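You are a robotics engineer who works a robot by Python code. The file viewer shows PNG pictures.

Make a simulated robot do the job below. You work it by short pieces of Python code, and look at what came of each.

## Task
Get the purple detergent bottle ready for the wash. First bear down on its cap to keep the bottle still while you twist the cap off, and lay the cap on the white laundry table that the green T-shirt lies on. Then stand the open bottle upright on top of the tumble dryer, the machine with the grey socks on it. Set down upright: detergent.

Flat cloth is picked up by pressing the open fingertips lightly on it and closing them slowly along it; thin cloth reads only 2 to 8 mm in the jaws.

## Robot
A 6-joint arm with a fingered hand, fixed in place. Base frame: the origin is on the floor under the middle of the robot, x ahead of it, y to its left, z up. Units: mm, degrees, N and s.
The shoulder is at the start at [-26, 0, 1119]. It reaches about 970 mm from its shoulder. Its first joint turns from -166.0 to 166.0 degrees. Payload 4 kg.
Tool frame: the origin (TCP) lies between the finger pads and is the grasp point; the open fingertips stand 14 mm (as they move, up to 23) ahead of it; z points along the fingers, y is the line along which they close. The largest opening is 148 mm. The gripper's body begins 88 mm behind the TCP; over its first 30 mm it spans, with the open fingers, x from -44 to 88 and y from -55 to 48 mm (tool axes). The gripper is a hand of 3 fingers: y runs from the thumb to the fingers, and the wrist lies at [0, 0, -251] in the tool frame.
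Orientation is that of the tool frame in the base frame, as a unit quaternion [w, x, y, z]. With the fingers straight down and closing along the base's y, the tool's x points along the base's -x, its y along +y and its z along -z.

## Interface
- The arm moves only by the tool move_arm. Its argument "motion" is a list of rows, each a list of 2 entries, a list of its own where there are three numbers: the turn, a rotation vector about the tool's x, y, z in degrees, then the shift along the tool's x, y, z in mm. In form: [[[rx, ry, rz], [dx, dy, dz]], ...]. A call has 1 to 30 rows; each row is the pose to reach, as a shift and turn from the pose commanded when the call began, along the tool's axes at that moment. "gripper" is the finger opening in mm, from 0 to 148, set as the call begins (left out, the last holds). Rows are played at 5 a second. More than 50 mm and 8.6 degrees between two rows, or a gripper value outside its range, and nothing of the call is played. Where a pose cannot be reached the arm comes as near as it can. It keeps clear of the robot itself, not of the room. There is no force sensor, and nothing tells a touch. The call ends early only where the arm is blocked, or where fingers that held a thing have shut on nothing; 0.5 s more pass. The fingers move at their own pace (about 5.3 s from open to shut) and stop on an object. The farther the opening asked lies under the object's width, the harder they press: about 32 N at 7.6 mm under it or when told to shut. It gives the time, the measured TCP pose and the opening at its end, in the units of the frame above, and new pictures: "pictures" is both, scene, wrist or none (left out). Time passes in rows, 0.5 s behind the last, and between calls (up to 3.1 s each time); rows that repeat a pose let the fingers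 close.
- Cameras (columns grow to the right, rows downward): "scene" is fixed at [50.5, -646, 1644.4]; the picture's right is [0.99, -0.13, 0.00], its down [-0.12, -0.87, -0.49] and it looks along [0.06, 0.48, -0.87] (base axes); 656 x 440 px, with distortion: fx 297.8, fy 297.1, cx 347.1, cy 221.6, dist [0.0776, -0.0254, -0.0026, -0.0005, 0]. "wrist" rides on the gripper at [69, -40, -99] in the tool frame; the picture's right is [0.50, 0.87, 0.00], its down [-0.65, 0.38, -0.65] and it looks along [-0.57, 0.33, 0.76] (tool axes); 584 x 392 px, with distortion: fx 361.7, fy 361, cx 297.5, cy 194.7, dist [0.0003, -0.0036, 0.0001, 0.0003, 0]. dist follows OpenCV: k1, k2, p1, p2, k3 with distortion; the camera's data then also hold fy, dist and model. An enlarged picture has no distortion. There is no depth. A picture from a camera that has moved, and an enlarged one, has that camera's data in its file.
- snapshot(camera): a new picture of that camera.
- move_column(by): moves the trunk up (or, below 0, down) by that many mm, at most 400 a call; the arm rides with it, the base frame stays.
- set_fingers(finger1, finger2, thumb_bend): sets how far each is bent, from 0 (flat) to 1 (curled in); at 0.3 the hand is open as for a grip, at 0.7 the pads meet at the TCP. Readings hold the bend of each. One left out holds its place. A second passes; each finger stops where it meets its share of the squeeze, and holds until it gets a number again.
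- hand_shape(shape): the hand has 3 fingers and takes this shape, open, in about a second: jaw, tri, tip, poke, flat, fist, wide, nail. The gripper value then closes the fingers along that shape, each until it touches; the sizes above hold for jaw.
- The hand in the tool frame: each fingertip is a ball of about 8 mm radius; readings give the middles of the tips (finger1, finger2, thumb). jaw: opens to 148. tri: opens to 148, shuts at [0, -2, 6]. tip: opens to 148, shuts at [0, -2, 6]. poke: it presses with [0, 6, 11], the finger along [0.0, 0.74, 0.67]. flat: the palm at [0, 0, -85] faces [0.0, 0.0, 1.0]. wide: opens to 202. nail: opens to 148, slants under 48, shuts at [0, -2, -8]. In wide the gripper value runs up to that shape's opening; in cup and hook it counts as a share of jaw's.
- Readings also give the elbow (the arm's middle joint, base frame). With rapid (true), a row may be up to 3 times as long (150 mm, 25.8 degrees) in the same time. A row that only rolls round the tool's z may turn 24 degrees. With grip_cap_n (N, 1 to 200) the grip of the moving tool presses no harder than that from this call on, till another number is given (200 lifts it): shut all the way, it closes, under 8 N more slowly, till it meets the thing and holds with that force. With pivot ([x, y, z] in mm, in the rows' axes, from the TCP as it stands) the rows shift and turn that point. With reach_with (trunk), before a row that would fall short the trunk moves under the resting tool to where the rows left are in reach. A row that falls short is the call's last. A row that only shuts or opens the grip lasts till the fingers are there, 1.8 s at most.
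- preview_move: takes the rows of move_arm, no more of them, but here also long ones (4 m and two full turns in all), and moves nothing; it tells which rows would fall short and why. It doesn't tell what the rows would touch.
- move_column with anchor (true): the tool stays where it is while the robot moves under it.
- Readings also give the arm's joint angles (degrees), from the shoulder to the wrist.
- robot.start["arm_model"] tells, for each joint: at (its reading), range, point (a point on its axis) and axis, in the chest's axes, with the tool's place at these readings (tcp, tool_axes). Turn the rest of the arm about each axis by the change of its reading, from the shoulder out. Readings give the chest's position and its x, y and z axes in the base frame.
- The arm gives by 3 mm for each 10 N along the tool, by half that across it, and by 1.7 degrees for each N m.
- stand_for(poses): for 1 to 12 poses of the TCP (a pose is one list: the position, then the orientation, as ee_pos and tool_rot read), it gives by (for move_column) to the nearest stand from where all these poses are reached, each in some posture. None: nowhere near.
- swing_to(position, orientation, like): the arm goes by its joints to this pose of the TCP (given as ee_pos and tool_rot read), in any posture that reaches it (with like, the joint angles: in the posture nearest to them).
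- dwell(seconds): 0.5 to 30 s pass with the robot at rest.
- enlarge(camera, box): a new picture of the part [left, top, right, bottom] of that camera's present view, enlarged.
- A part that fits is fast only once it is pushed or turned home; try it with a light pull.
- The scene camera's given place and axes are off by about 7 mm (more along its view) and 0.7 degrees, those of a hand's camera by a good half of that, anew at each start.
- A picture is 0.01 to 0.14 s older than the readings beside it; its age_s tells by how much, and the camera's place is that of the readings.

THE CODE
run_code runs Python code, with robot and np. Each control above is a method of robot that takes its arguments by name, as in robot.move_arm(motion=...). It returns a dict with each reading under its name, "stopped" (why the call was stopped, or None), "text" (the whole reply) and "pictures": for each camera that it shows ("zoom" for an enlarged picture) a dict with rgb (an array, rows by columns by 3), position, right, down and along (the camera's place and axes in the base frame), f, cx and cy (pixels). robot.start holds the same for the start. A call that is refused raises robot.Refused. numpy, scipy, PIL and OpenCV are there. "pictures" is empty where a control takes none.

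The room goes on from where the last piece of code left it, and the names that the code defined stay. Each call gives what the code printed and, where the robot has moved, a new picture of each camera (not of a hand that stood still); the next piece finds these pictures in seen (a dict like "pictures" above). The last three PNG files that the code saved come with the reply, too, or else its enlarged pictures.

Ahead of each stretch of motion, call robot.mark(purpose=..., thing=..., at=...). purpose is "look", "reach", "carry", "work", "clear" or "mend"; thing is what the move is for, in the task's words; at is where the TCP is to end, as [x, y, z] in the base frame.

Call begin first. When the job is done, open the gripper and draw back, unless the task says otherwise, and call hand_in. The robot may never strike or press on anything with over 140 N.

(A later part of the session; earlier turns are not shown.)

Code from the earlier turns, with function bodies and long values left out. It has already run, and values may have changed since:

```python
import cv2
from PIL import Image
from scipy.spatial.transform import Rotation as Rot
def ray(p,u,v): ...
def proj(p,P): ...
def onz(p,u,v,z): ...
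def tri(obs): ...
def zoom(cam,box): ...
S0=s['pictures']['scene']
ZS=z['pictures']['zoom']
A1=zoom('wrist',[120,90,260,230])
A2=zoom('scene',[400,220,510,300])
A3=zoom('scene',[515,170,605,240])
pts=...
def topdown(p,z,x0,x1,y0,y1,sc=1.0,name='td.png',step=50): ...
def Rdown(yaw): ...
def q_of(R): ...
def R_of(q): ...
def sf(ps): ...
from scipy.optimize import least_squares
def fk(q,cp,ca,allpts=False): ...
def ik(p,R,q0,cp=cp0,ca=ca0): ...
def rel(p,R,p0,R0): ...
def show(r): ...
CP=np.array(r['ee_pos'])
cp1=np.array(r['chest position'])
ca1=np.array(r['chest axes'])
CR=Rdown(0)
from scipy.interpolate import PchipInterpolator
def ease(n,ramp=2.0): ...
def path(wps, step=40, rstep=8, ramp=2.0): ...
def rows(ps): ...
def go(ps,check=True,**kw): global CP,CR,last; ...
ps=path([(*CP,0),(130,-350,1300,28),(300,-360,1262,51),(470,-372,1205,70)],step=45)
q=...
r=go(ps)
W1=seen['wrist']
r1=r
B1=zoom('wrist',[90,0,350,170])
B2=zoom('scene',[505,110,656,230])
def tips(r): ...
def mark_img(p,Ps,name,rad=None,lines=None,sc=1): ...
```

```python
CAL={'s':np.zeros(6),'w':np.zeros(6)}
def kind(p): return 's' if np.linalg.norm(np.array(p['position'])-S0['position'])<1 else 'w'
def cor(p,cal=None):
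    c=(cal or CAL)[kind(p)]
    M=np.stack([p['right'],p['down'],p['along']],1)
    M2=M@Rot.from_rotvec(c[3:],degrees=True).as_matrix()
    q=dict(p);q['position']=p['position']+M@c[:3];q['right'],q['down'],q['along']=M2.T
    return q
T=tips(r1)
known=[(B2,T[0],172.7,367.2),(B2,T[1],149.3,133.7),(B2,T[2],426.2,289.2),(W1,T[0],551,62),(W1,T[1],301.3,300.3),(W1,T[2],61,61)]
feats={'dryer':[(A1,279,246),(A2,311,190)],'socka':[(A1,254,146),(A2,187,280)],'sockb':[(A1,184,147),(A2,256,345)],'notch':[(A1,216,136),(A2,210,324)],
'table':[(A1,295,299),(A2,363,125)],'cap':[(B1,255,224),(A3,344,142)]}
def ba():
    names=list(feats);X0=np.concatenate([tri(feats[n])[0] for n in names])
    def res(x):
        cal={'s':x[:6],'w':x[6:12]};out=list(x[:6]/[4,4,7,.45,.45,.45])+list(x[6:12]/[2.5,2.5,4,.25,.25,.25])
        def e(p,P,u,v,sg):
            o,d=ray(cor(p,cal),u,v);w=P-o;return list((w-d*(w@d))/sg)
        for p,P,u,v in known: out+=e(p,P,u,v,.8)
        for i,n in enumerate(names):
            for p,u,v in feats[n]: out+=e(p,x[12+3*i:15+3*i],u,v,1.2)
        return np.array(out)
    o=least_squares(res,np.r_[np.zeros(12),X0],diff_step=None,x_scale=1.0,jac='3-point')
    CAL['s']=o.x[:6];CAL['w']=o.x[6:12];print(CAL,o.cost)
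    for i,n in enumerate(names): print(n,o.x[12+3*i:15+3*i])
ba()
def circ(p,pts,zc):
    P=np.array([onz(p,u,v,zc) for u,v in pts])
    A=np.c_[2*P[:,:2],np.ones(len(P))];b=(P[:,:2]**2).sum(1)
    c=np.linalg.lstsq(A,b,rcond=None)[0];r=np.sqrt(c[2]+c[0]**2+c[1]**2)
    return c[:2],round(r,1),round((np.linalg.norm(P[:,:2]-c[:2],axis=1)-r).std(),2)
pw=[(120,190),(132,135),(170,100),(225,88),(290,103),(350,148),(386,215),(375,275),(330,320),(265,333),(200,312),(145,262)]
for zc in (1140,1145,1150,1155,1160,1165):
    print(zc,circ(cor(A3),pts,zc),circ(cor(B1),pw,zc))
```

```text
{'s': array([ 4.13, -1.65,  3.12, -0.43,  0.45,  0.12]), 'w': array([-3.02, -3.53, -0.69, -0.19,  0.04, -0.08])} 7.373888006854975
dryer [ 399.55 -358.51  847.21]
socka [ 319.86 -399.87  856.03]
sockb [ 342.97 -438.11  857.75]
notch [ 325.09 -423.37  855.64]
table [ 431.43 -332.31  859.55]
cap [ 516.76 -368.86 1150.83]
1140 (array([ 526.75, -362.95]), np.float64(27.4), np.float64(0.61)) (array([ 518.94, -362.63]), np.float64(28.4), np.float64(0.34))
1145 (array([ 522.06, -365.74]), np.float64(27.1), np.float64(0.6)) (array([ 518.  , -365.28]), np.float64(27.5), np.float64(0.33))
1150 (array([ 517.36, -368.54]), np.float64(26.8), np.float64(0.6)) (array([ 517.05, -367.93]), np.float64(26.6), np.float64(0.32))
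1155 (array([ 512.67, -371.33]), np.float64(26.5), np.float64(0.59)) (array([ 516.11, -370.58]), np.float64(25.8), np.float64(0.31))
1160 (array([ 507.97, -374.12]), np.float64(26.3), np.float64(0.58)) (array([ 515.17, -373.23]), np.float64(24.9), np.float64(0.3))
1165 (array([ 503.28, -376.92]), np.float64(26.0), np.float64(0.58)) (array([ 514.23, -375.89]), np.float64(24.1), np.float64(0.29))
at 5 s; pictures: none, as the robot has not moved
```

```python
pl=[(180,178),(181,210),(200,240),(235,267),(275,281),(320,281)]
plw=[(185,68),(220,38),(270,27),(320,42),(365,78),(393,125),(399,165)]
for zc in (1100,1105,1110,1115,1120):
    print(zc,circ(cor(A3),pl,zc),circ(cor(B1),plw,zc))
def ring(c,r,z): 
    a=np.linspace(0,2*np.pi,60);return np.c_[c[0]+r*np.cos(a),c[1]+r*np.sin(a),np.full(60,z)]
C=np.array([517,-368.5])
mark_img(cor(A3),[],'a3.png',lines=[ring(C,26.7,1149.5),ring(C,27,1110)],sc=1.5)
topdown(cor(ZS),860,400,680,-480,-280,3.0,'td2.png',20)
topdown(cor(S0),853,-200,850,-850,-250,1.0,'td.png')
```

```text
1100 (array([ 525.89, -363.31]), np.float64(28.6), np.float64(0.25)) (array([ 519.32, -362.11]), np.float64(29.3), np.float64(0.23))
1105 (array([ 521.55, -365.9 ]), np.float64(28.3), np.float64(0.24)) (array([ 518.55, -364.26]), np.float64(28.6), np.float64(0.23))
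1110 (array([ 517.21, -368.48]), np.float64(28.1), np.float64(0.24)) (array([ 517.78, -366.4 ]), np.float64(27.9), np.float64(0.22))
1115 (array([ 512.87, -371.06]), np.float64(27.8), np.float64(0.24)) (array([ 517.02, -368.55]), np.float64(27.2), np.float64(0.22))
1120 (array([ 508.53, -373.65]), np.float64(27.5), np.float64(0.24)) (array([ 516.25, -370.7 ]), np.float64(26.4), np.float64(0.21))
at 5 s; pictures: a3.png, td2.png, td.png
```

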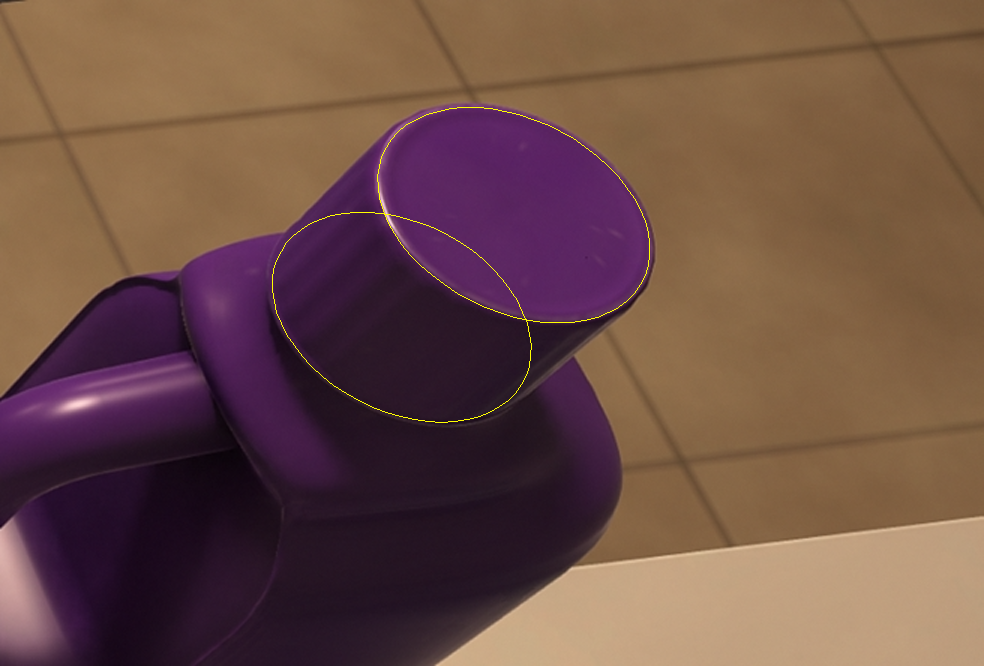

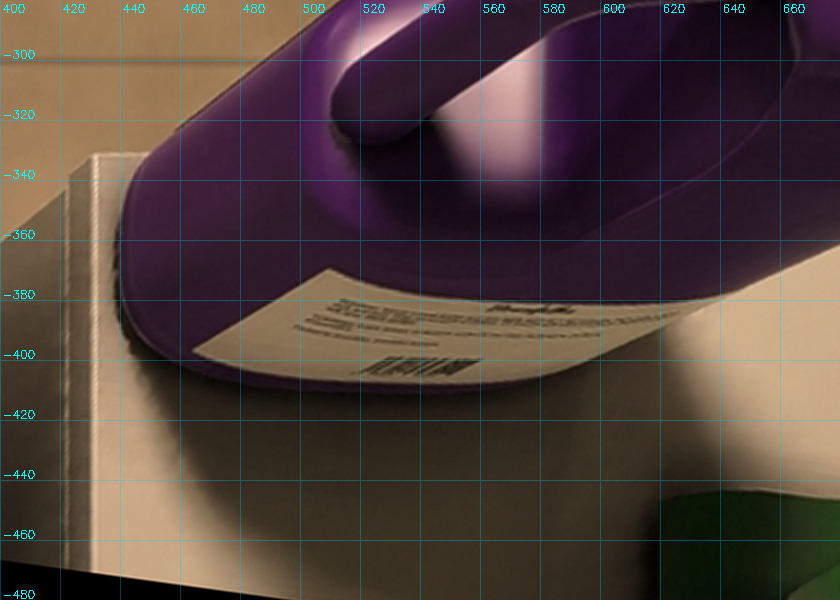

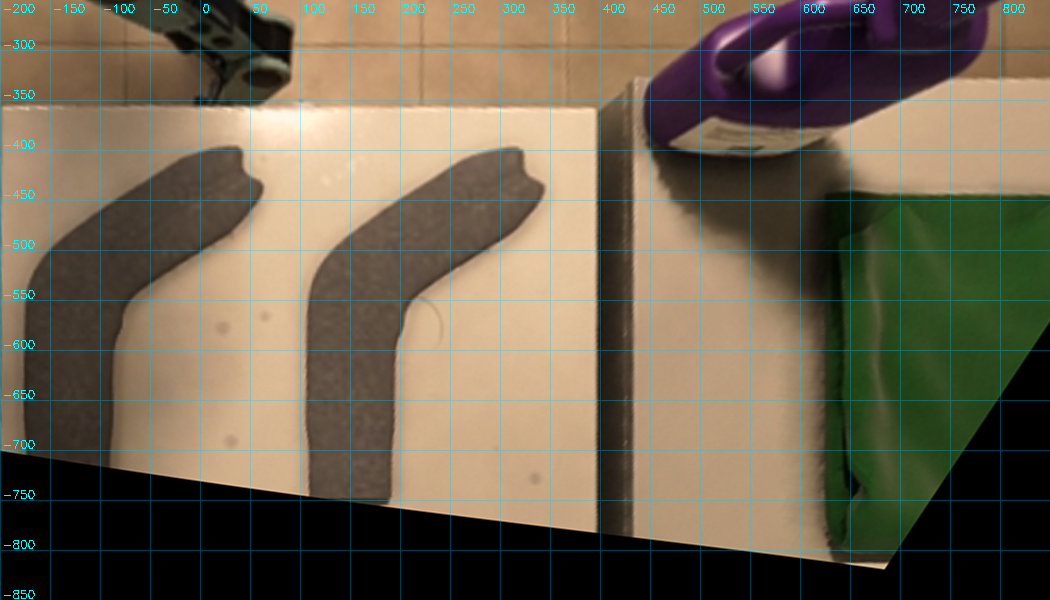

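```python
robot.mark(purpose='reach',thing='cap of the detergent bottle',at=[517,-368.5,1144])
ps=path([(*CP,70),(505,-369.5,1190,68),(516,-369,1168,66.5),(516.5,-369,1144,66)],step=12)
print(len(ps))
r=go(ps,gripper=72)
```

```text
10
{'time_s': 7.1, 'ee_pos': [518.4, -369.1, 1147.2], 'tool_rot': [0.001, -0.546, 0.838, 0.001], 'finger_gap': 71.9, 'bend': [0.51, 0.51, 0.5], 'fingertips': [[38.1, 22.0, 6.8], [-37.1, 22.3, 6.0], [-0.4, -43.9, 6.1]], 'joint angles': [36.0, 42.1, 0.0, 52.2, 2.5, 82.5, 167.5], 'chest position': [-37.4, 1.2, 1170.0], 'stopped': None}
tool z [0.0006, 0.0028, -1.0] yaw 66.2
cmd [ 516.5 -369.  1144. ] err [ 1.9 -0.1  3.2]
at 7 s; pictures: scene, wrist
```

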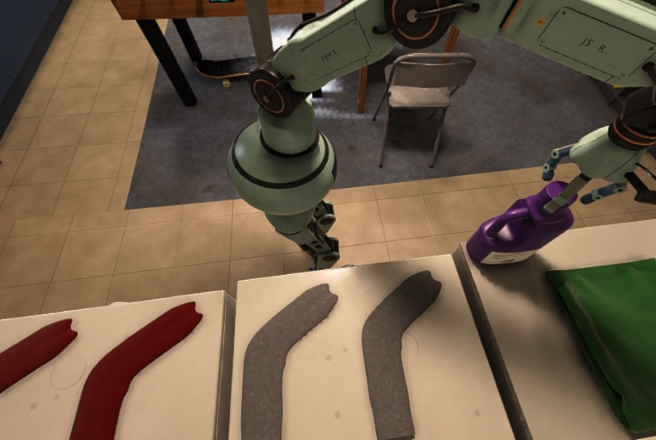

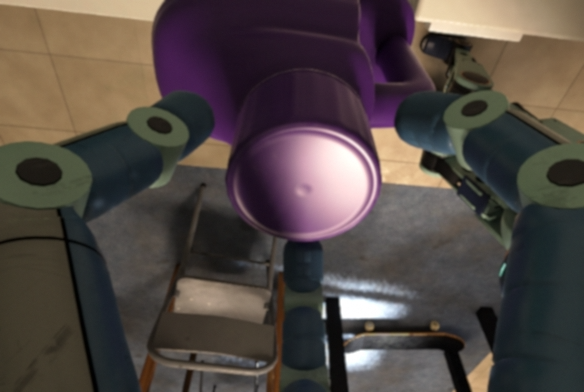

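```python
W2=seen['wrist'];S2=seen['scene'];r2=r
rr=robot.snapshot(camera='wrist');show(rr)
C1=zoom('wrist',[150,40,450,290]);C2=zoom('scene',[515,140,635,230])
print(W2['position'],C1['position'])
print(tri([(cor(W2),303,190),(cor(B1),255,224),(cor(A3),344,142)]),tri([(cor(W2),303,190),(cor(B1),255,224)]))
mark_img(cor(C1),tips(rr),'c1.png',8,lines=[ring(C,26.7,1149.5),ring(C,27.5,1111)],sc=1.5)
mark_img(cor(C2),tips(rr),'c2.png',8,lines=[ring(C,26.7,1149.5),ring(C,27.5,1111)],sc=1.5)
```

```text
{'stopped': None}
Traceback (most recent call last):
  File "code16", line 3, in <module>
    rr=robot.snapshot(camera='wrist');show(rr)
                                      ~~~~^^^^
  File "code10", line 4, in show
    R=R_of(r['tool_rot']);M=R.as_matrix();print('tool z',M[:,2].round(4).tolist(),'yaw',round(np.degrees(np.arctan2(-M[1,0],-M[0,0])),1))
           ~^^^^^^^^^^^^
KeyError: 'tool_rot'
at 7 s; pictures: none, as the robot has not moved
```

```python
C1=zoom('wrist',[150,40,450,290]);C2=zoom('scene',[515,140,635,230])
print(W2['position'],C1['position'],R_of(r2['tool_rot']).inv().apply(W2['position']-np.array(r2['ee_pos'])),R_of(r1['tool_rot']).inv().apply(W1['position']-np.array(r1['ee_pos'])))
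print(tri([(cor(W2),303,190),(cor(B1),255,224),(cor(A3),344,142)]),tri([(cor(W2),303,190),(cor(B1),255,224)]))
mark_img(cor(C1),tips(r2),'c1.png',8,lines=[ring(C,26.7,1149.5),ring(C,27.5,1111)],sc=1.5)
mark_img(cor(C2),tips(r2),'c2.png',8,lines=[ring(C,26.7,1149.5),ring(C,27.5,1111)],sc=1.5)
```

```text
[ 526.  -446.1 1244.9] [ 526.  -446.1 1244.9] [ 67.1  -38.   -97.91] [ 67.42 -38.29 -99.74]
(array([ 518.3, -367.8, 1148.2]), [0.9, 1.4, 0.6]) (array([ 518.3, -363.7, 1142.4]), [0.0, 0.0])
at 7 s; pictures: c1.png, c2.png
```

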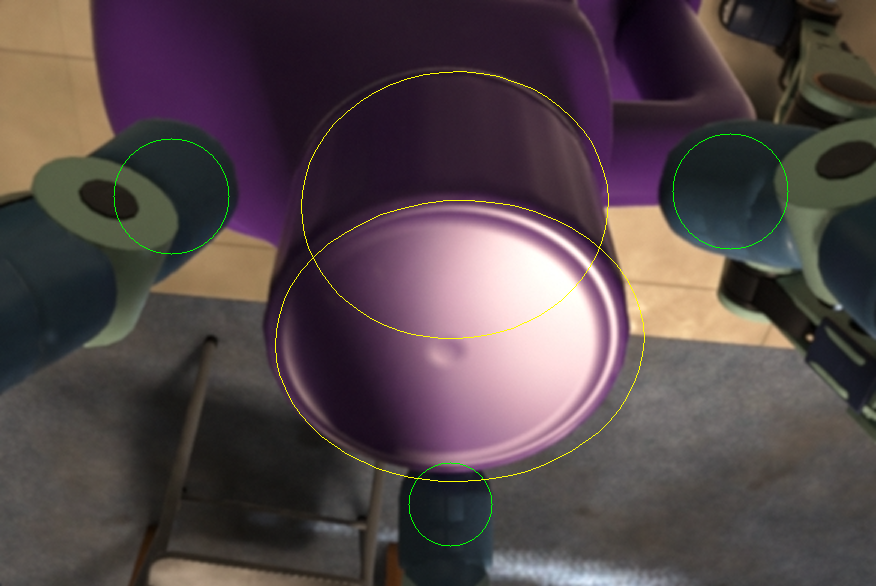

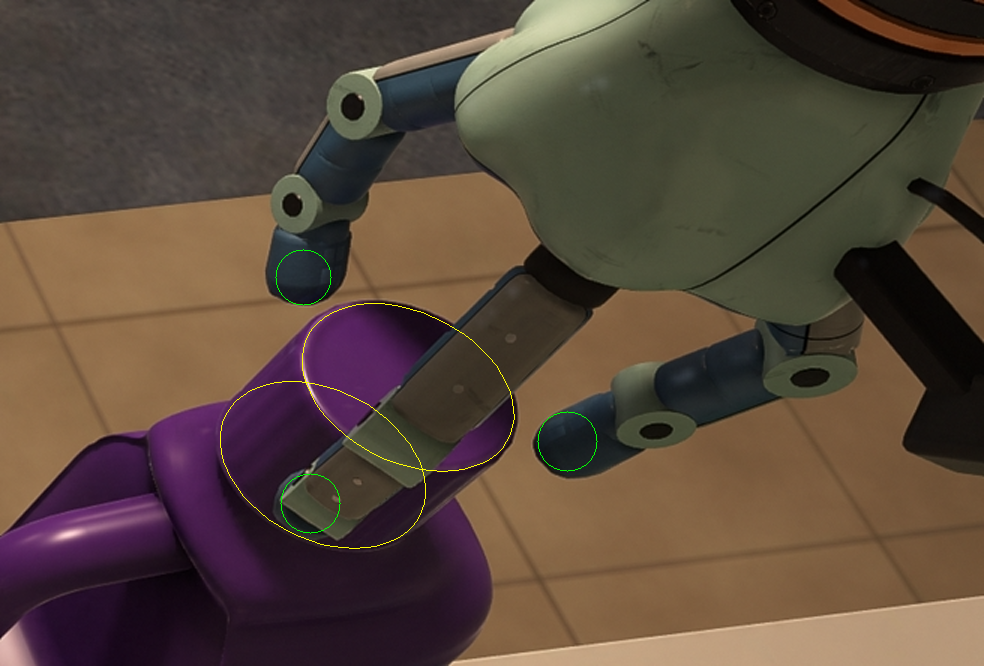

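```python
robot.mark(purpose='reach',thing='cap of the detergent bottle',at=[518,-368.5,1140])
p=np.array([516.5,-368.7,1138])
r=go([(p,Rdown(66))]*4,gripper=0)
D1=zoom('scene',[450,160,610,290])
def tipcentre(r):
    P=np.array(r['fingertips']);A=np.c_[2*P[:,:2],np.ones(3)];c=np.linalg.solve(A,(P[:,:2]**2).sum(1))
    return c[:2],np.sqrt(c[2]+c[0]**2+c[1]**2),P[:,2].mean()
print(tipcentre(r))
```

```text
{'time_s': 8.4, 'ee_pos': [516.4, -368.5, 1137.7], 'tool_rot': [0.001, -0.546, 0.838, 0.001], 'finger_gap': 51.0, 'bend': [0.57, 0.55, 0.56], 'fingertips': [[26.7, 16.1, 6.5], [-31.2, 18.0, 5.7], [0.4, -33.3, 6.2]], 'joint angles': [36.0, 42.2, 0.0, 53.1, 2.5, 81.4, 167.5], 'chest position': [-37.2, 1.1, 1169.9], 'stopped': None}
tool z [0.0006, 0.0028, -1.0] yaw 66.2
cmd [ 516.5 -368.7 1138. ] err [-0.1  0.2 -0.3]
(array([-2.81,  0.11]), np.float64(33.56120700165811), np.float64(6.133333333333333))
at 8 s; pictures: scene, wrist, 170_zoom.png
```

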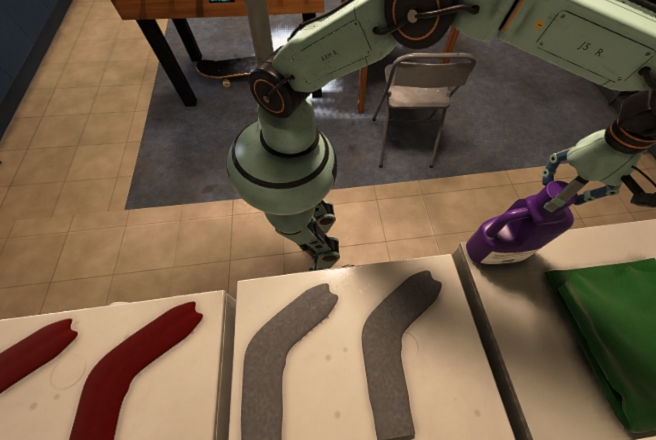

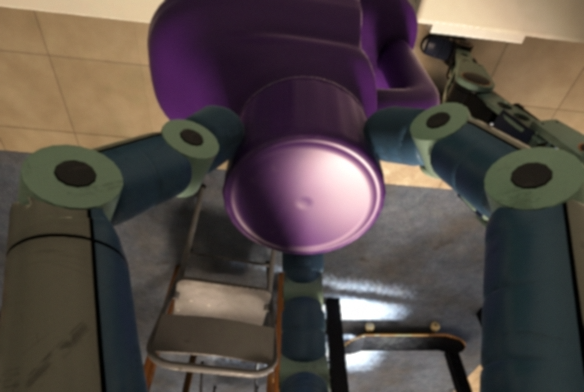

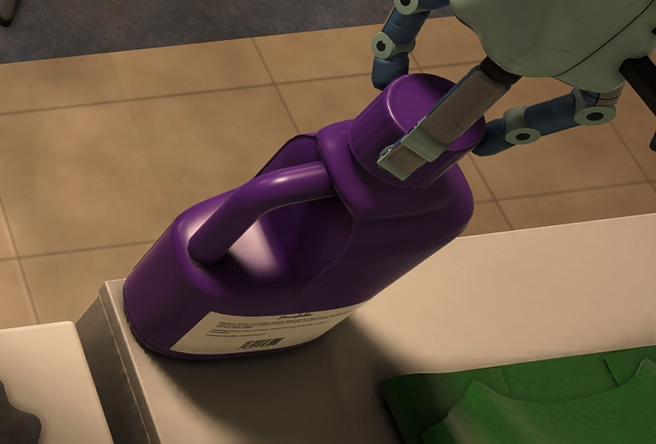

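```python
W3=seen['wrist'];r3=r
Pc=onz(cor(W3),305,202,1149);print(Pc,R_of(r['tool_rot']).inv().apply(Pc-np.array(r['ee_pos'])))
PIV=np.array([-2.0,-0.3,0]);AXIS=CP+CR.apply(PIV);print(AXIS)
def oncap(z,yaw): 
    R=Rdown(yaw);return (np.array([AXIS[0],AXIS[1],z])-R.apply(PIV),R)
robot.mark(purpose='work',thing='cap of the detergent bottle',at=[517,-368.5,1129])
r=go([oncap(1134.5,66),oncap(1131,66),oncap(1128,66),oncap(1128,69),oncap(1128,74),oncap(1128,80),oncap(1128,85)])
D2=zoom('scene',[450,160,610,290]);print(tipcentre(r))
```

```text
[ 518.4 -371.2 1149. ] [  1.63  -2.92 -11.31]
[ 517.59 -366.99 1138.  ]
{'time_s': 10.2, 'ee_pos': [518.4, -367.6, 1136.0], 'tool_rot': [0.003, -0.671, 0.741, -0.002], 'finger_gap': 53.3, 'bend': [0.59, 0.54, 0.56], 'fingertips': [[22.0, 20.0, 3.5], [-35.8, 14.4, 5.0], [-0.1, -31.8, 5.0]], 'joint angles': [36.0, 42.3, 0.0, 53.4, 2.6, 80.8, 149.4], 'chest position': [-36.3, -0.2, 1170.3], 'stopped': None}
tool z [0.0071, 0.0011, -1.0] yaw 84.3
cmd [ 517.11 -368.96 1128.  ] err [1.29 1.36 8.  ]
(array([-5.34,  1.05]), np.float64(33.26243746504717), np.float64(4.5))
at 10 s; pictures: scene, wrist, 174_zoom.png
```

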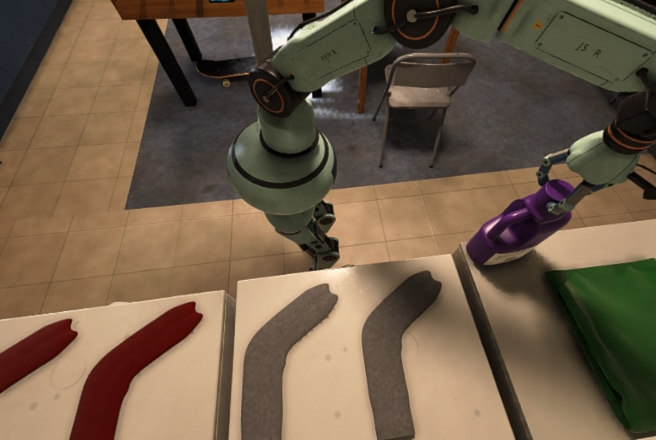

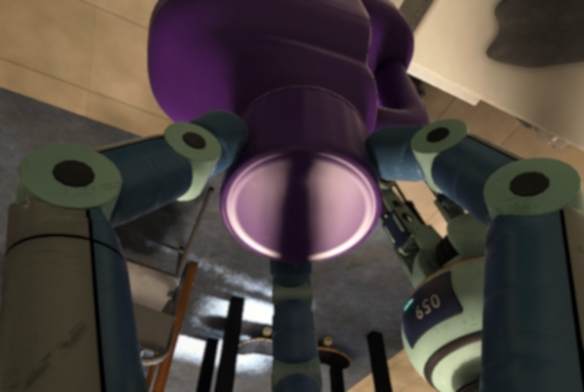

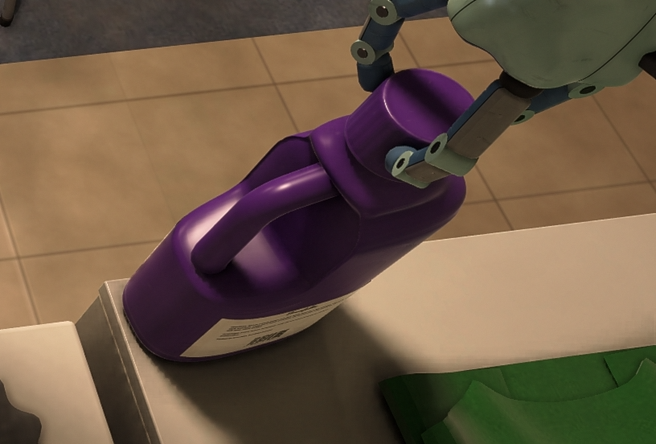

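```python
PIV=np.array([-3.5,0.3,0]);AXIS=CP+CR.apply(PIV);print(AXIS)
robot.mark(purpose='work',thing='cap of the detergent bottle',at=[517,-368.5,1119])
r=go([oncap(1124.5,85),oncap(1121,85),oncap(1119,85),oncap(1119,88),oncap(1119,92),oncap(1119,96),oncap(1119,99)])
D3=zoom('scene',[450,160,610,290]);print(tipcentre(r))
```

```text
[ 517.12 -365.45 1128.  ]
{'time_s': 11.9, 'ee_pos': [519.2, -367.0, 1135.0], 'tool_rot': [-0.006, 0.755, -0.655, 0.005], 'finger_gap': 54.3, 'bend': [0.61, 0.54, 0.56], 'fingertips': [[16.4, 21.7, 1.7], [-40.4, 9.8, 4.3], [-0.1, -31.7, 3.7]], 'joint angles': [36.0, 42.5, 0.0, 53.5, 3.1, 80.4, 135.4], 'chest position': [-36.8, -0.0, 1170.2], 'stopped': None}
tool z [0.0154, 0.0025, -0.9999] yaw 98.1
cmd [ 517.96 -368.86 1119.  ] err [ 1.24  1.86 16.  ]
(array([-8.75,  0.22]), np.float64(33.071172061413904), np.float64(3.233333333333333))
at 12 s; pictures: scene, wrist, 178_zoom.png
```

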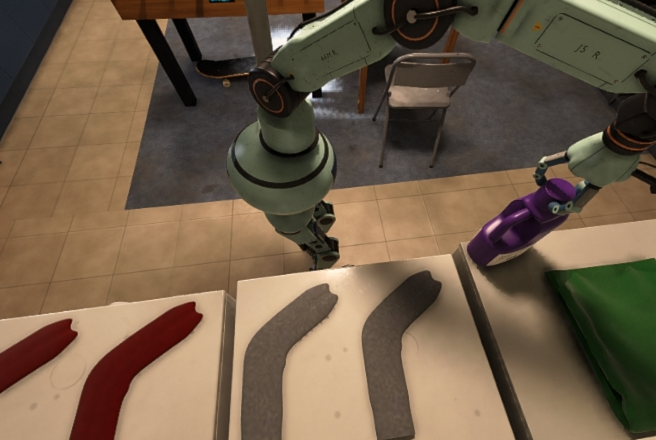

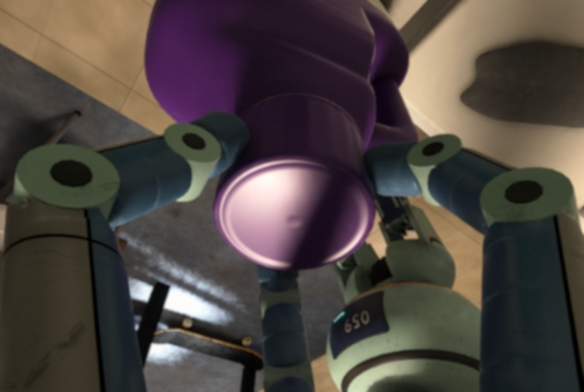

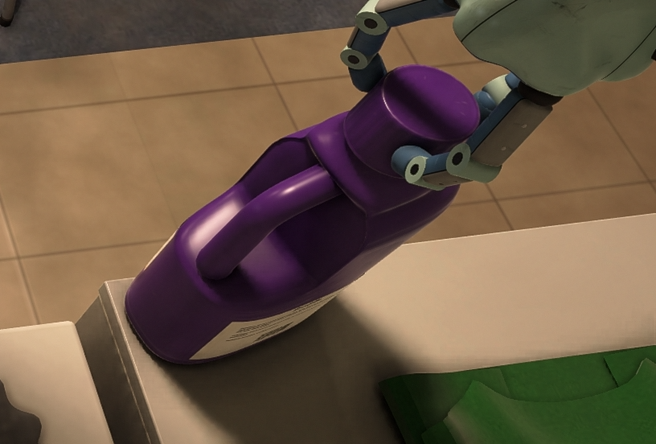

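```python
W4=seen['wrist'];r4=r
E1=zoom('scene',[515,170,605,240]);E2=zoom('scene',[455,205,545,275]);E3=zoom('wrist',[170,70,430,290])
```

```text
at 12 s; pictures: 180_zoom.png, 181_zoom.png, 182_zoom.png
```

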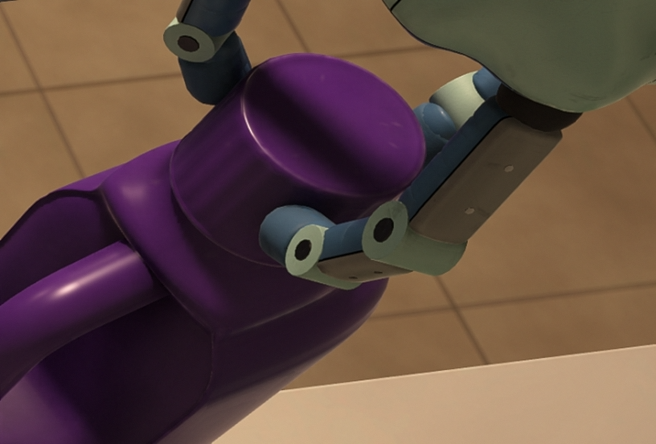

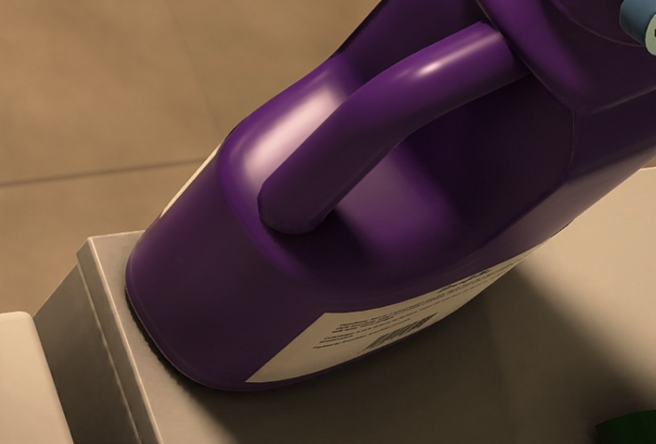

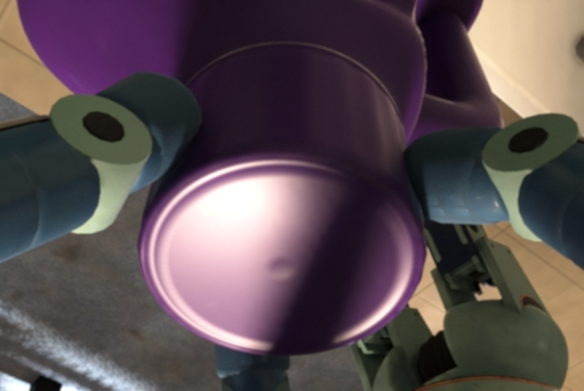

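```python
def td_arr(p,z,c,half,sc):
    xs=np.arange(c[0]-half,c[0]+half,1/sc);ys=np.arange(c[1]+half,c[1]-half,-1/sc)
    X,Y=np.meshgrid(xs,ys)
    uv=proj(p,np.c_[X.ravel(),Y.ravel(),np.full(X.size,z)]).reshape(X.shape+(2,)).astype(np.float32)
    return cv2.remap(np.ascontiguousarray(p['rgb']).astype(np.float32),uv[...,0],uv[...,1],cv2.INTER_CUBIC)
def enh(a):
    g=cv2.GaussianBlur(a.mean(2),(0,0),2.5);b=cv2.GaussianBlur(g,(0,0),12)
    return np.clip(128+(g-b)/(b+5)*1500,0,255).astype(np.uint8)
ca=onz(cor(A3),344,142,1149.5);ce=onz(cor(E1),335,126,1149.5);print(ca,ce)
Es=[zoom('scene',[515,170,605,240]) for i in range(6)]
Em=dict(Es[0]);Em['rgb']=np.mean([e['rgb'] for e in Es],0)
Ew=[zoom('wrist',[170,70,430,290]) for i in range(6)]
Emw=dict(Ew[0]);Emw['rgb']=np.mean([e['rgb'] for e in Ew],0)
cb=onz(cor(B1),255,224,1149.5);cw=onz(cor(E3),281,265,1149.5);print(cb,cw)
ims=[enh(td_arr(cor(p),1149.5,c,30,8))[:480,:480] for p,c in ((A3,ca),(Em,ce),(B1,cb),(Emw,cw))]
Image.fromarray(np.vstack([np.hstack(ims[:2]),np.hstack(ims[2:])])).save('caps.png')
topdown(cor(D3),860,400,680,-480,-280,3.0,'td3.png',20)
Image.fromarray((0.5*ZS['rgb']+0.5*D3['rgb']).astype(np.uint8)).resize((1312,888)).save('blend.png')
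```

```text
[ 517.77 -368.79 1149.5 ] [ 517.82 -362.76 1149.5 ]
[ 517.04 -367.47 1149.5 ] [ 523.12 -365.15 1149.5 ]
at 12 s; pictures: caps.png, td3.png, blend.png
```

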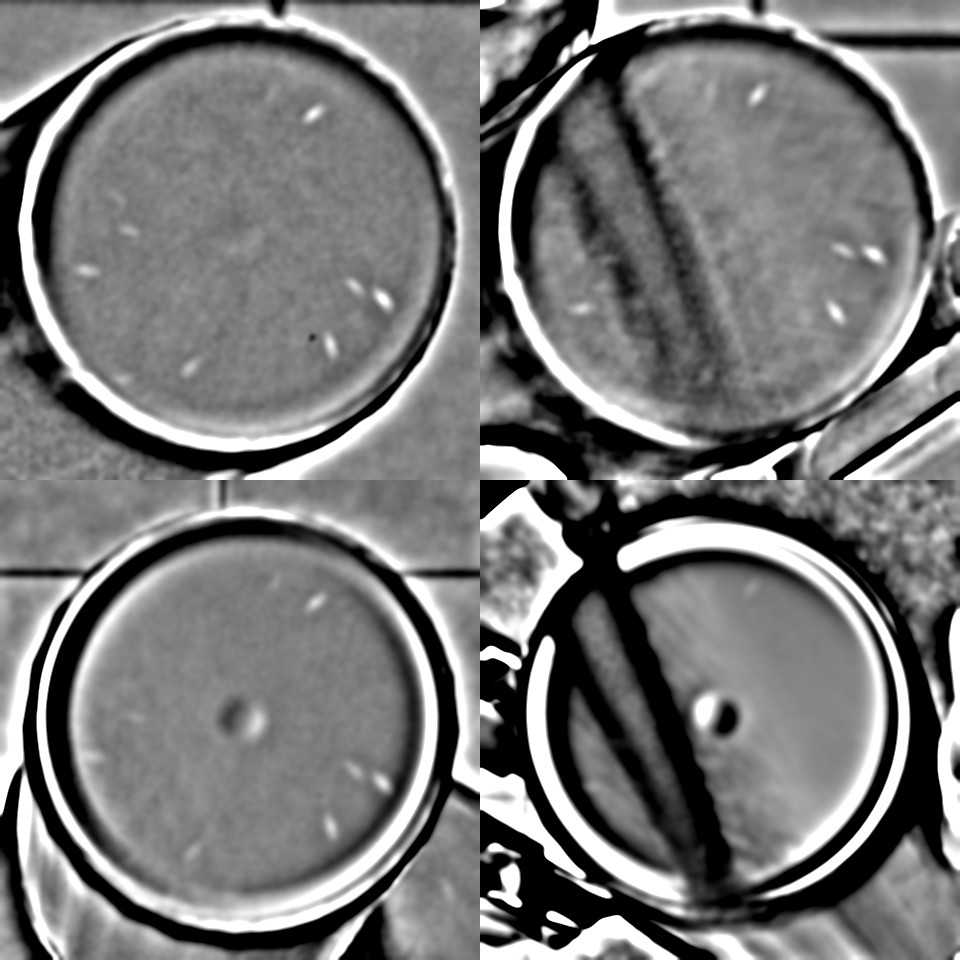

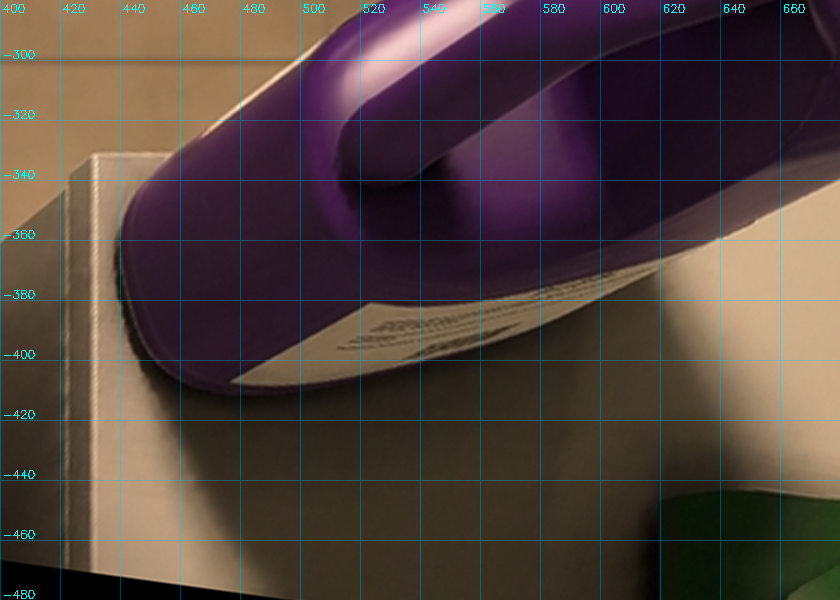

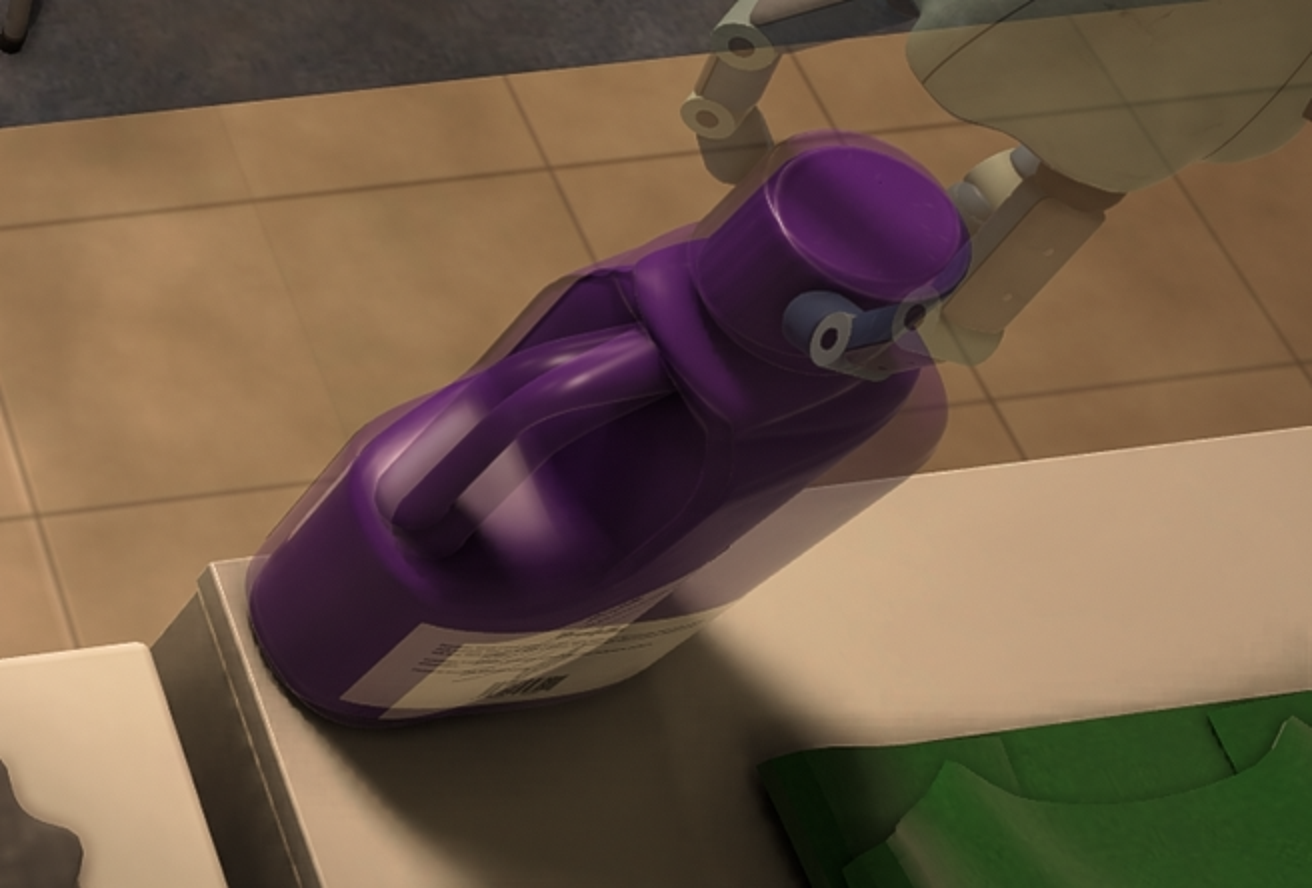

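```python
robot.mark(purpose='work',thing='cap of the detergent bottle',at=[518,-374,1107])
b=CP.copy()
def P_(dx,dy,z,yaw): return (np.array([b[0]+dx,b[1]+dy,z]),Rdown(yaw))
r=go([P_(0,-.7,1115,99),P_(0,-1.4,1111,99),P_(0,-2,1107,99),P_(.1,-3,1107,102),P_(.3,-4,1107,105),P_(.5,-5,1107,108),P_(.7,-6,1107,111)])
D4=zoom('scene',[450,160,610,290]);print(tipcentre(r));r5=r;W5=None
F1=zoom('scene',[515,170,605,240])
```

```text
{'time_s': 13.7, 'ee_pos': [521.1, -371.9, 1131.5], 'tool_rot': [-0.012, 0.819, -0.574, 0.007], 'finger_gap': 55.0, 'bend': [0.65, 0.53, 0.55], 'fingertips': [[9.0, 24.8, 0.8], [-46.1, 2.3, 2.2], [-0.5, -30.0, 3.3]], 'joint angles': [36.6, 43.6, 0.0, 52.2, 3.9, 80.5, 123.0], 'chest position': [-38.3, 2.9, 1170.0], 'stopped': None}
tool z [0.0252, 0.0116, -0.9996] yaw 110.0
cmd [ 518.66 -374.86 1107.  ] err [ 2.44  2.96 24.5 ]
(array([-13.19,   0.42]), np.float64(32.96372781652477), np.float64(2.1))
at 14 s; pictures: scene, wrist, 197_zoom.png, 198_zoom.png
```

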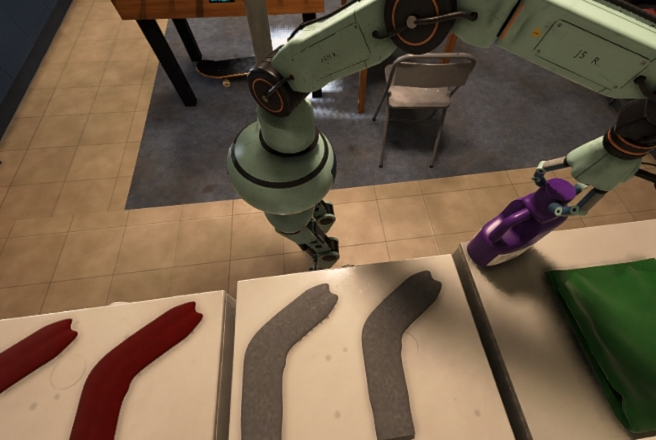

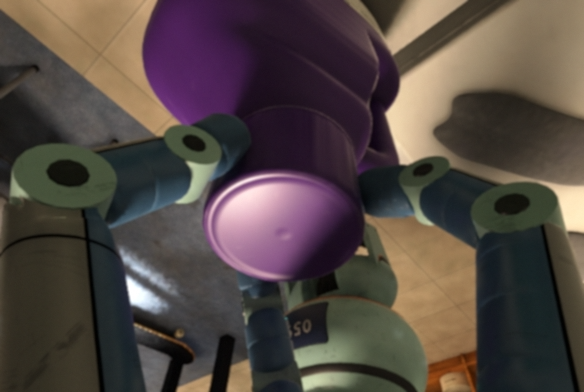

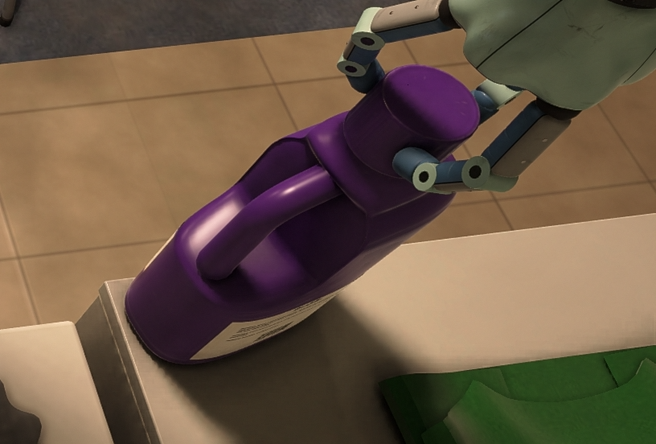

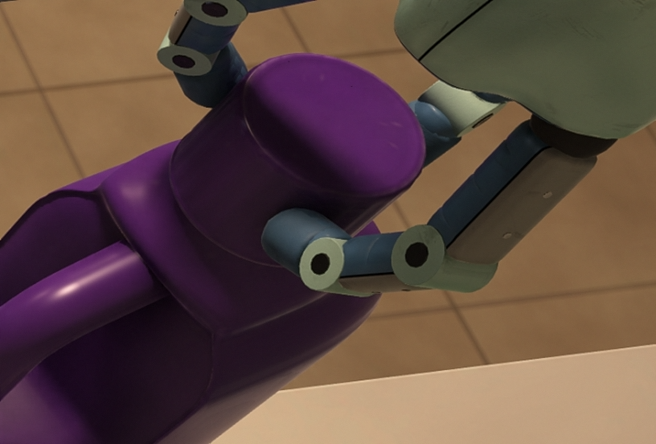

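```python
def capview(name='caps.png',ref=None,c=None):
    Es=[zoom('scene',[515,170,605,240]) for i in range(3)]
    E=dict(Es[0]);E['rgb']=np.mean([e['rgb'] for e in Es],0)
    im=enh(td_arr(cor(E),1149.5,ce if c is None else c,30,8))[:480,:480]
    Image.fromarray(np.hstack([ref,im])).save(name);return im
cv5=capview(ref=ims[1])
for rr,pc,y in ((r2,(516.5,-369,1144),66),(r3,(516.5,-368.7,1138),66),(r4,(517.96,-368.86,1119),99),(r5,(518.66,-374.86,1107),111)):
    q,e=ik(np.array(pc),Rdown(y),rr['joint angles'],np.array(rr['chest position']),np.array(rr['chest axes']))
    print(np.array(rr['joint angles'])-q, rr['chest axes'])
    print(tips(rr))
```

```text
[-0.1 -0.2  0.   0.1  0.1  0.1 -0.1] [[0.9976, 0.0, -0.0699], [0.0, 1.0, 0.0], [0.0699, 0.0, 0.9976]]
[[ 482.89 -395.05 1140.31]
 [ 512.99 -326.14 1141.32]
 [ 558.72 -386.45 1141.08]]
[-0.1  0.   0.   0.   0.1  0.  -0.1] [[0.9975, 0.0, -0.0702], [0.0, 1.0, 0.0], [0.0702, 0.0, 0.9975]]
[[ 490.89 -386.4  1131.14]
 [ 512.54 -332.67 1132.1 ]
 [ 546.7  -382.3  1131.48]]
[ 0.1 -0.2  0.  -2.2  0.7  1.9  0.7] [[0.9976, -0.0001, -0.0687], [0.0, 1.0, -0.001], [0.0687, 0.001, 0.9976]]
[[ 500.06 -386.29 1132.96]
 [ 503.86 -328.38 1130.56]
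 [ 550.62 -362.42 1131.8 ]]
[ 0.2 -1.   0.  -2.1  1.4  2.4  0.8] [[0.9977, -0.0001, -0.0678], [0.0, 1.0, -0.002], [0.0678, 0.002, 0.9977]]
[[ 500.89 -388.81 1129.99]
 [ 503.26 -329.33 1129.34]
 [ 549.2  -361.16 1129.03]]
at 14 s; pictures: caps.png
```

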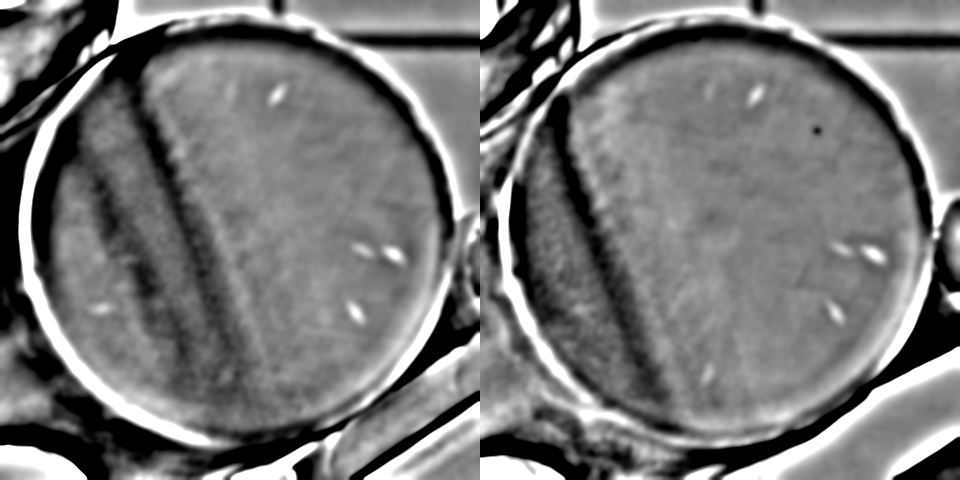

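```python
robot.mark(purpose='mend',thing='detergent bottle',at=[514,-373,1137])
PIV=np.array([-8.5,0,0]);AXIS=np.array([517.5,-365.5,0])
e=oncap(1137.5,64)[0];b=CP.copy();print(b,e)
ys=[106,99,91,83,76,70,66,64];zs=[1111,1118,1126,1132,1135,1136.5,1137,1137.5]
ps=[(np.r_[b[:2]+(e[:2]-b[:2])*(111-y)/47,z_],Rdown(y)) for y,z_ in zip(ys,zs)]
r=go(ps);r6=r
D5=zoom('scene',[450,160,610,290]);print(tipcentre(r))
G1=zoom('scene',[515,170,605,240])
```

```text
[ 518.66 -374.86 1107.  ] [ 513.77 -373.14 1137.5 ]
{'time_s': 15.7, 'ee_pos': [516.0, -373.5, 1136.7], 'tool_rot': [0.0, -0.532, 0.847, 0.002], 'finger_gap': 53.5, 'bend': [0.6, 0.54, 0.56], 'fingertips': [[19.3, 19.9, 4.0], [-36.8, 12.8, 5.2], [-0.1, -31.6, 4.4]], 'joint angles': [36.5, 42.6, 0.0, 52.8, 2.6, 81.6, 168.8], 'chest position': [-35.7, 0.3, 1168.9], 'stopped': None}
tool z [-0.0021, 0.0034, -1.0] yaw 64.3
cmd [ 513.77 -373.14 1137.5 ] err [ 2.23 -0.36 -0.8 ]
(array([-6.72,  0.3 ]), np.float64(32.57649431041663), np.float64(4.533333333333333))
at 16 s; pictures: scene, wrist, 205_zoom.png, 206_zoom.png
```

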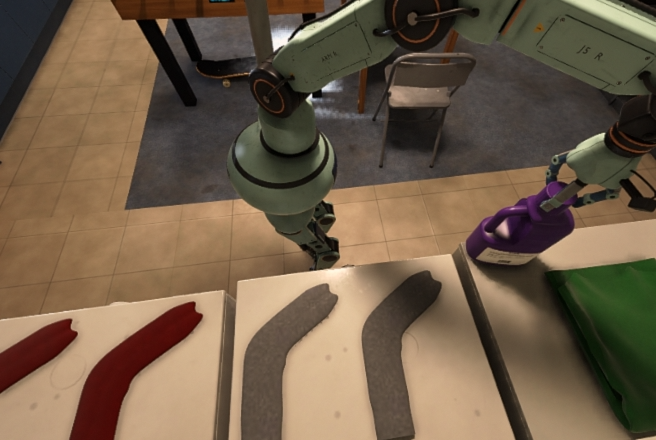

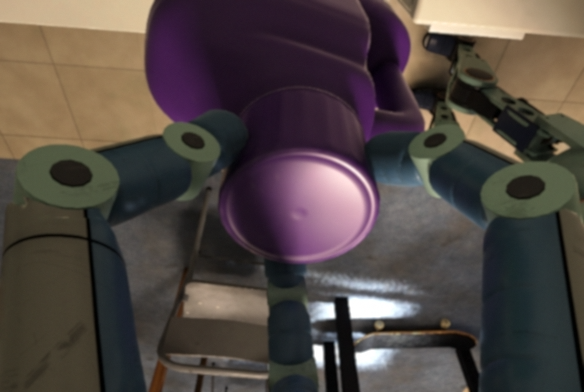

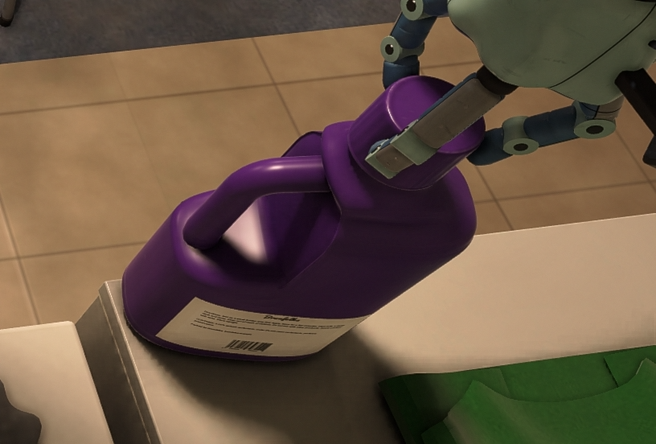

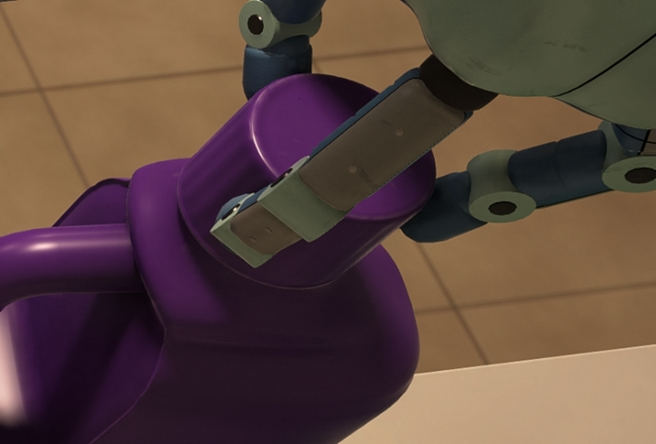

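```python
robot.mark(purpose='reach',thing='cap of the detergent bottle',at=[517.5,-370.5,1064])
r=robot.hand_shape(shape='wide');show(r);r7=r
H1=zoom('scene',[500,100,656,240]);H2=zoom('scene',[515,170,605,240])
def onplane(p,u,v,P,n):
    o,d=ray(p,u,v);return o+d*((P-o)@n)/(d@n)
Rr=R_of(r1['tool_rot']);pp=np.array(r1['ee_pos'])
n2=Rr.apply([-0.5,-0.866,0]);e2=Rr.apply([-.866,.5,0])
for u,v in ((440,165),(338,227),(600,95),(575,178)):
    X=onplane(cor(B2),u/2,v/2,pp+10*n2*np.sign((B2['position']-pp)@n2),n2)-pp;print('f2',round(X@e2,1),round(-X[2],1))
for u,v in ((473,205),(460,168),(345,122),(262,178),(320,163)):
    print(onplane(cor(ZS),u,v,np.array([0,-370,0]),np.array([0,1,0])),onplane(cor(ZS),u,v,np.array([0,-390,0]),np.array([0,1,0])))
```

```text
{'time_s': 16.6, 'ee_pos': [515.3, -373.2, 1139.7], 'tool_rot': [0.0, -0.531, 0.848, 0.001], 'finger_gap': 162.4, 'bend': [0.09, 0.07, 0.33], 'fingertips': [[91.0, 53.5, -8.3], [-92.9, 53.7, -9.7], [-0.2, -102.0, -6.8]], 'joint angles': [36.5, 42.4, 0.0, 52.7, 2.5, 81.7, 169.1], 'chest position': [-36.1, 0.6, 1169.0], 'stopped': None}
tool z [-0.0011, 0.0017, -1.0] yaw 64.1
f2 63.6 -51.9
f2 74.8 -20.4
f2 44.5 -90.5
f2 36.4 -74.0
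[ 635.86 -370.   1011.26] [ 593.4 -390.  1057.4]
[ 583.51 -370.   1073.66] [ 544.87 -390.   1115.24]
[ 459.37 -370.   1152.59] [ 429.82 -390.   1188.4 ]
[ 438.29 -370.   1094.12] [ 410.28 -390.   1134.2 ]
[ 470.4  -370.   1104.94] [ 440.04 -390.   1144.23]
at 17 s; pictures: scene, wrist, 209_zoom.png, 210_zoom.png
```

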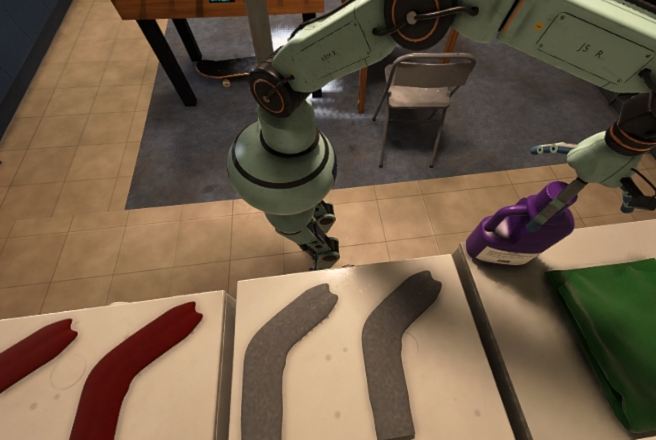

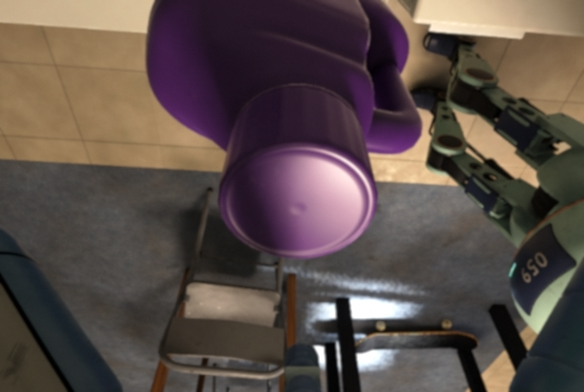

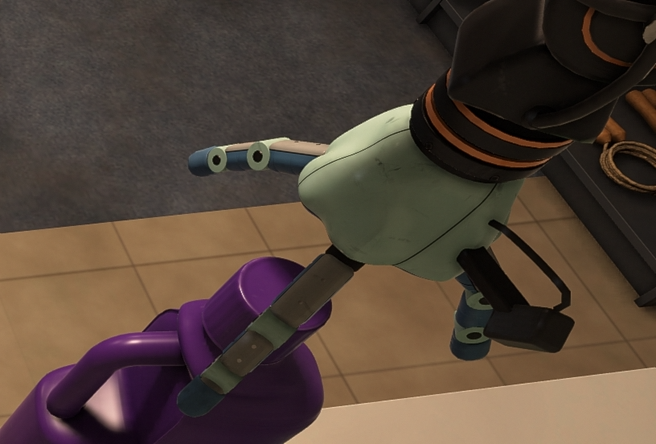

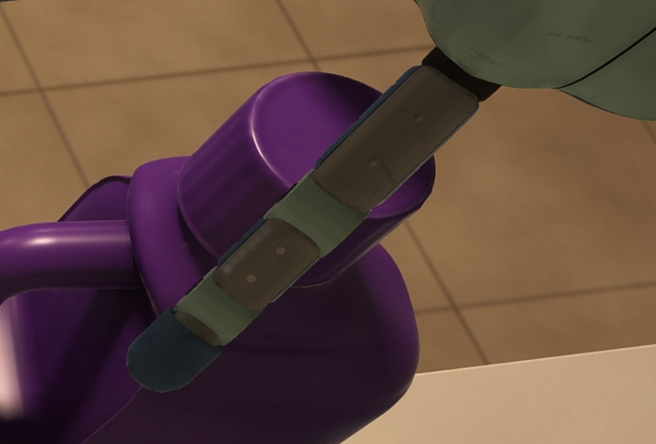

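```python
print(onz(cor(seen['wrist']),297,209,1149),onz(cor(H2),343,144,1149.5))
robot.mark(purpose='reach',thing='cap of the detergent bottle',at=[517.5,-368.5,1063])
CX,CY=517.3,-368.7
ps=[(np.array([515.5,-371,1128]),Rdown(64))]+[(np.array([CX,CY,z_]),Rdown(64)) for z_ in (1112,1094,1080,1071,1065,1061)]
r=go(ps);r8=r
D6=zoom('scene',[450,160,610,290])
```

```text
[ 518.49 -372.79 1149.  ] [ 517.11 -369.45 1149.5 ]
{'time_s': 18.5, 'ee_pos': [519.4, -368.5, 1062.6], 'tool_rot': [0.0, -0.532, 0.847, 0.001], 'finger_gap': 201.2, 'bend': [0.04, 0.04, 0.0], 'fingertips': [[95.2, 55.3, -12.0], [-96.0, 54.6, -12.1], [0.9, -108.4, -14.3]], 'joint angles': [35.7, 44.7, 0.0, 61.1, 2.6, 71.0, 169.4], 'chest position': [-36.1, 0.7, 1169.0], 'stopped': None}
tool z [-0.0011, 0.0017, -1.0] yaw 64.3
cmd [ 517.3 -368.7 1061. ] err [2.1 0.2 1.6]
at 18 s; pictures: scene, wrist, 214_zoom.png
```

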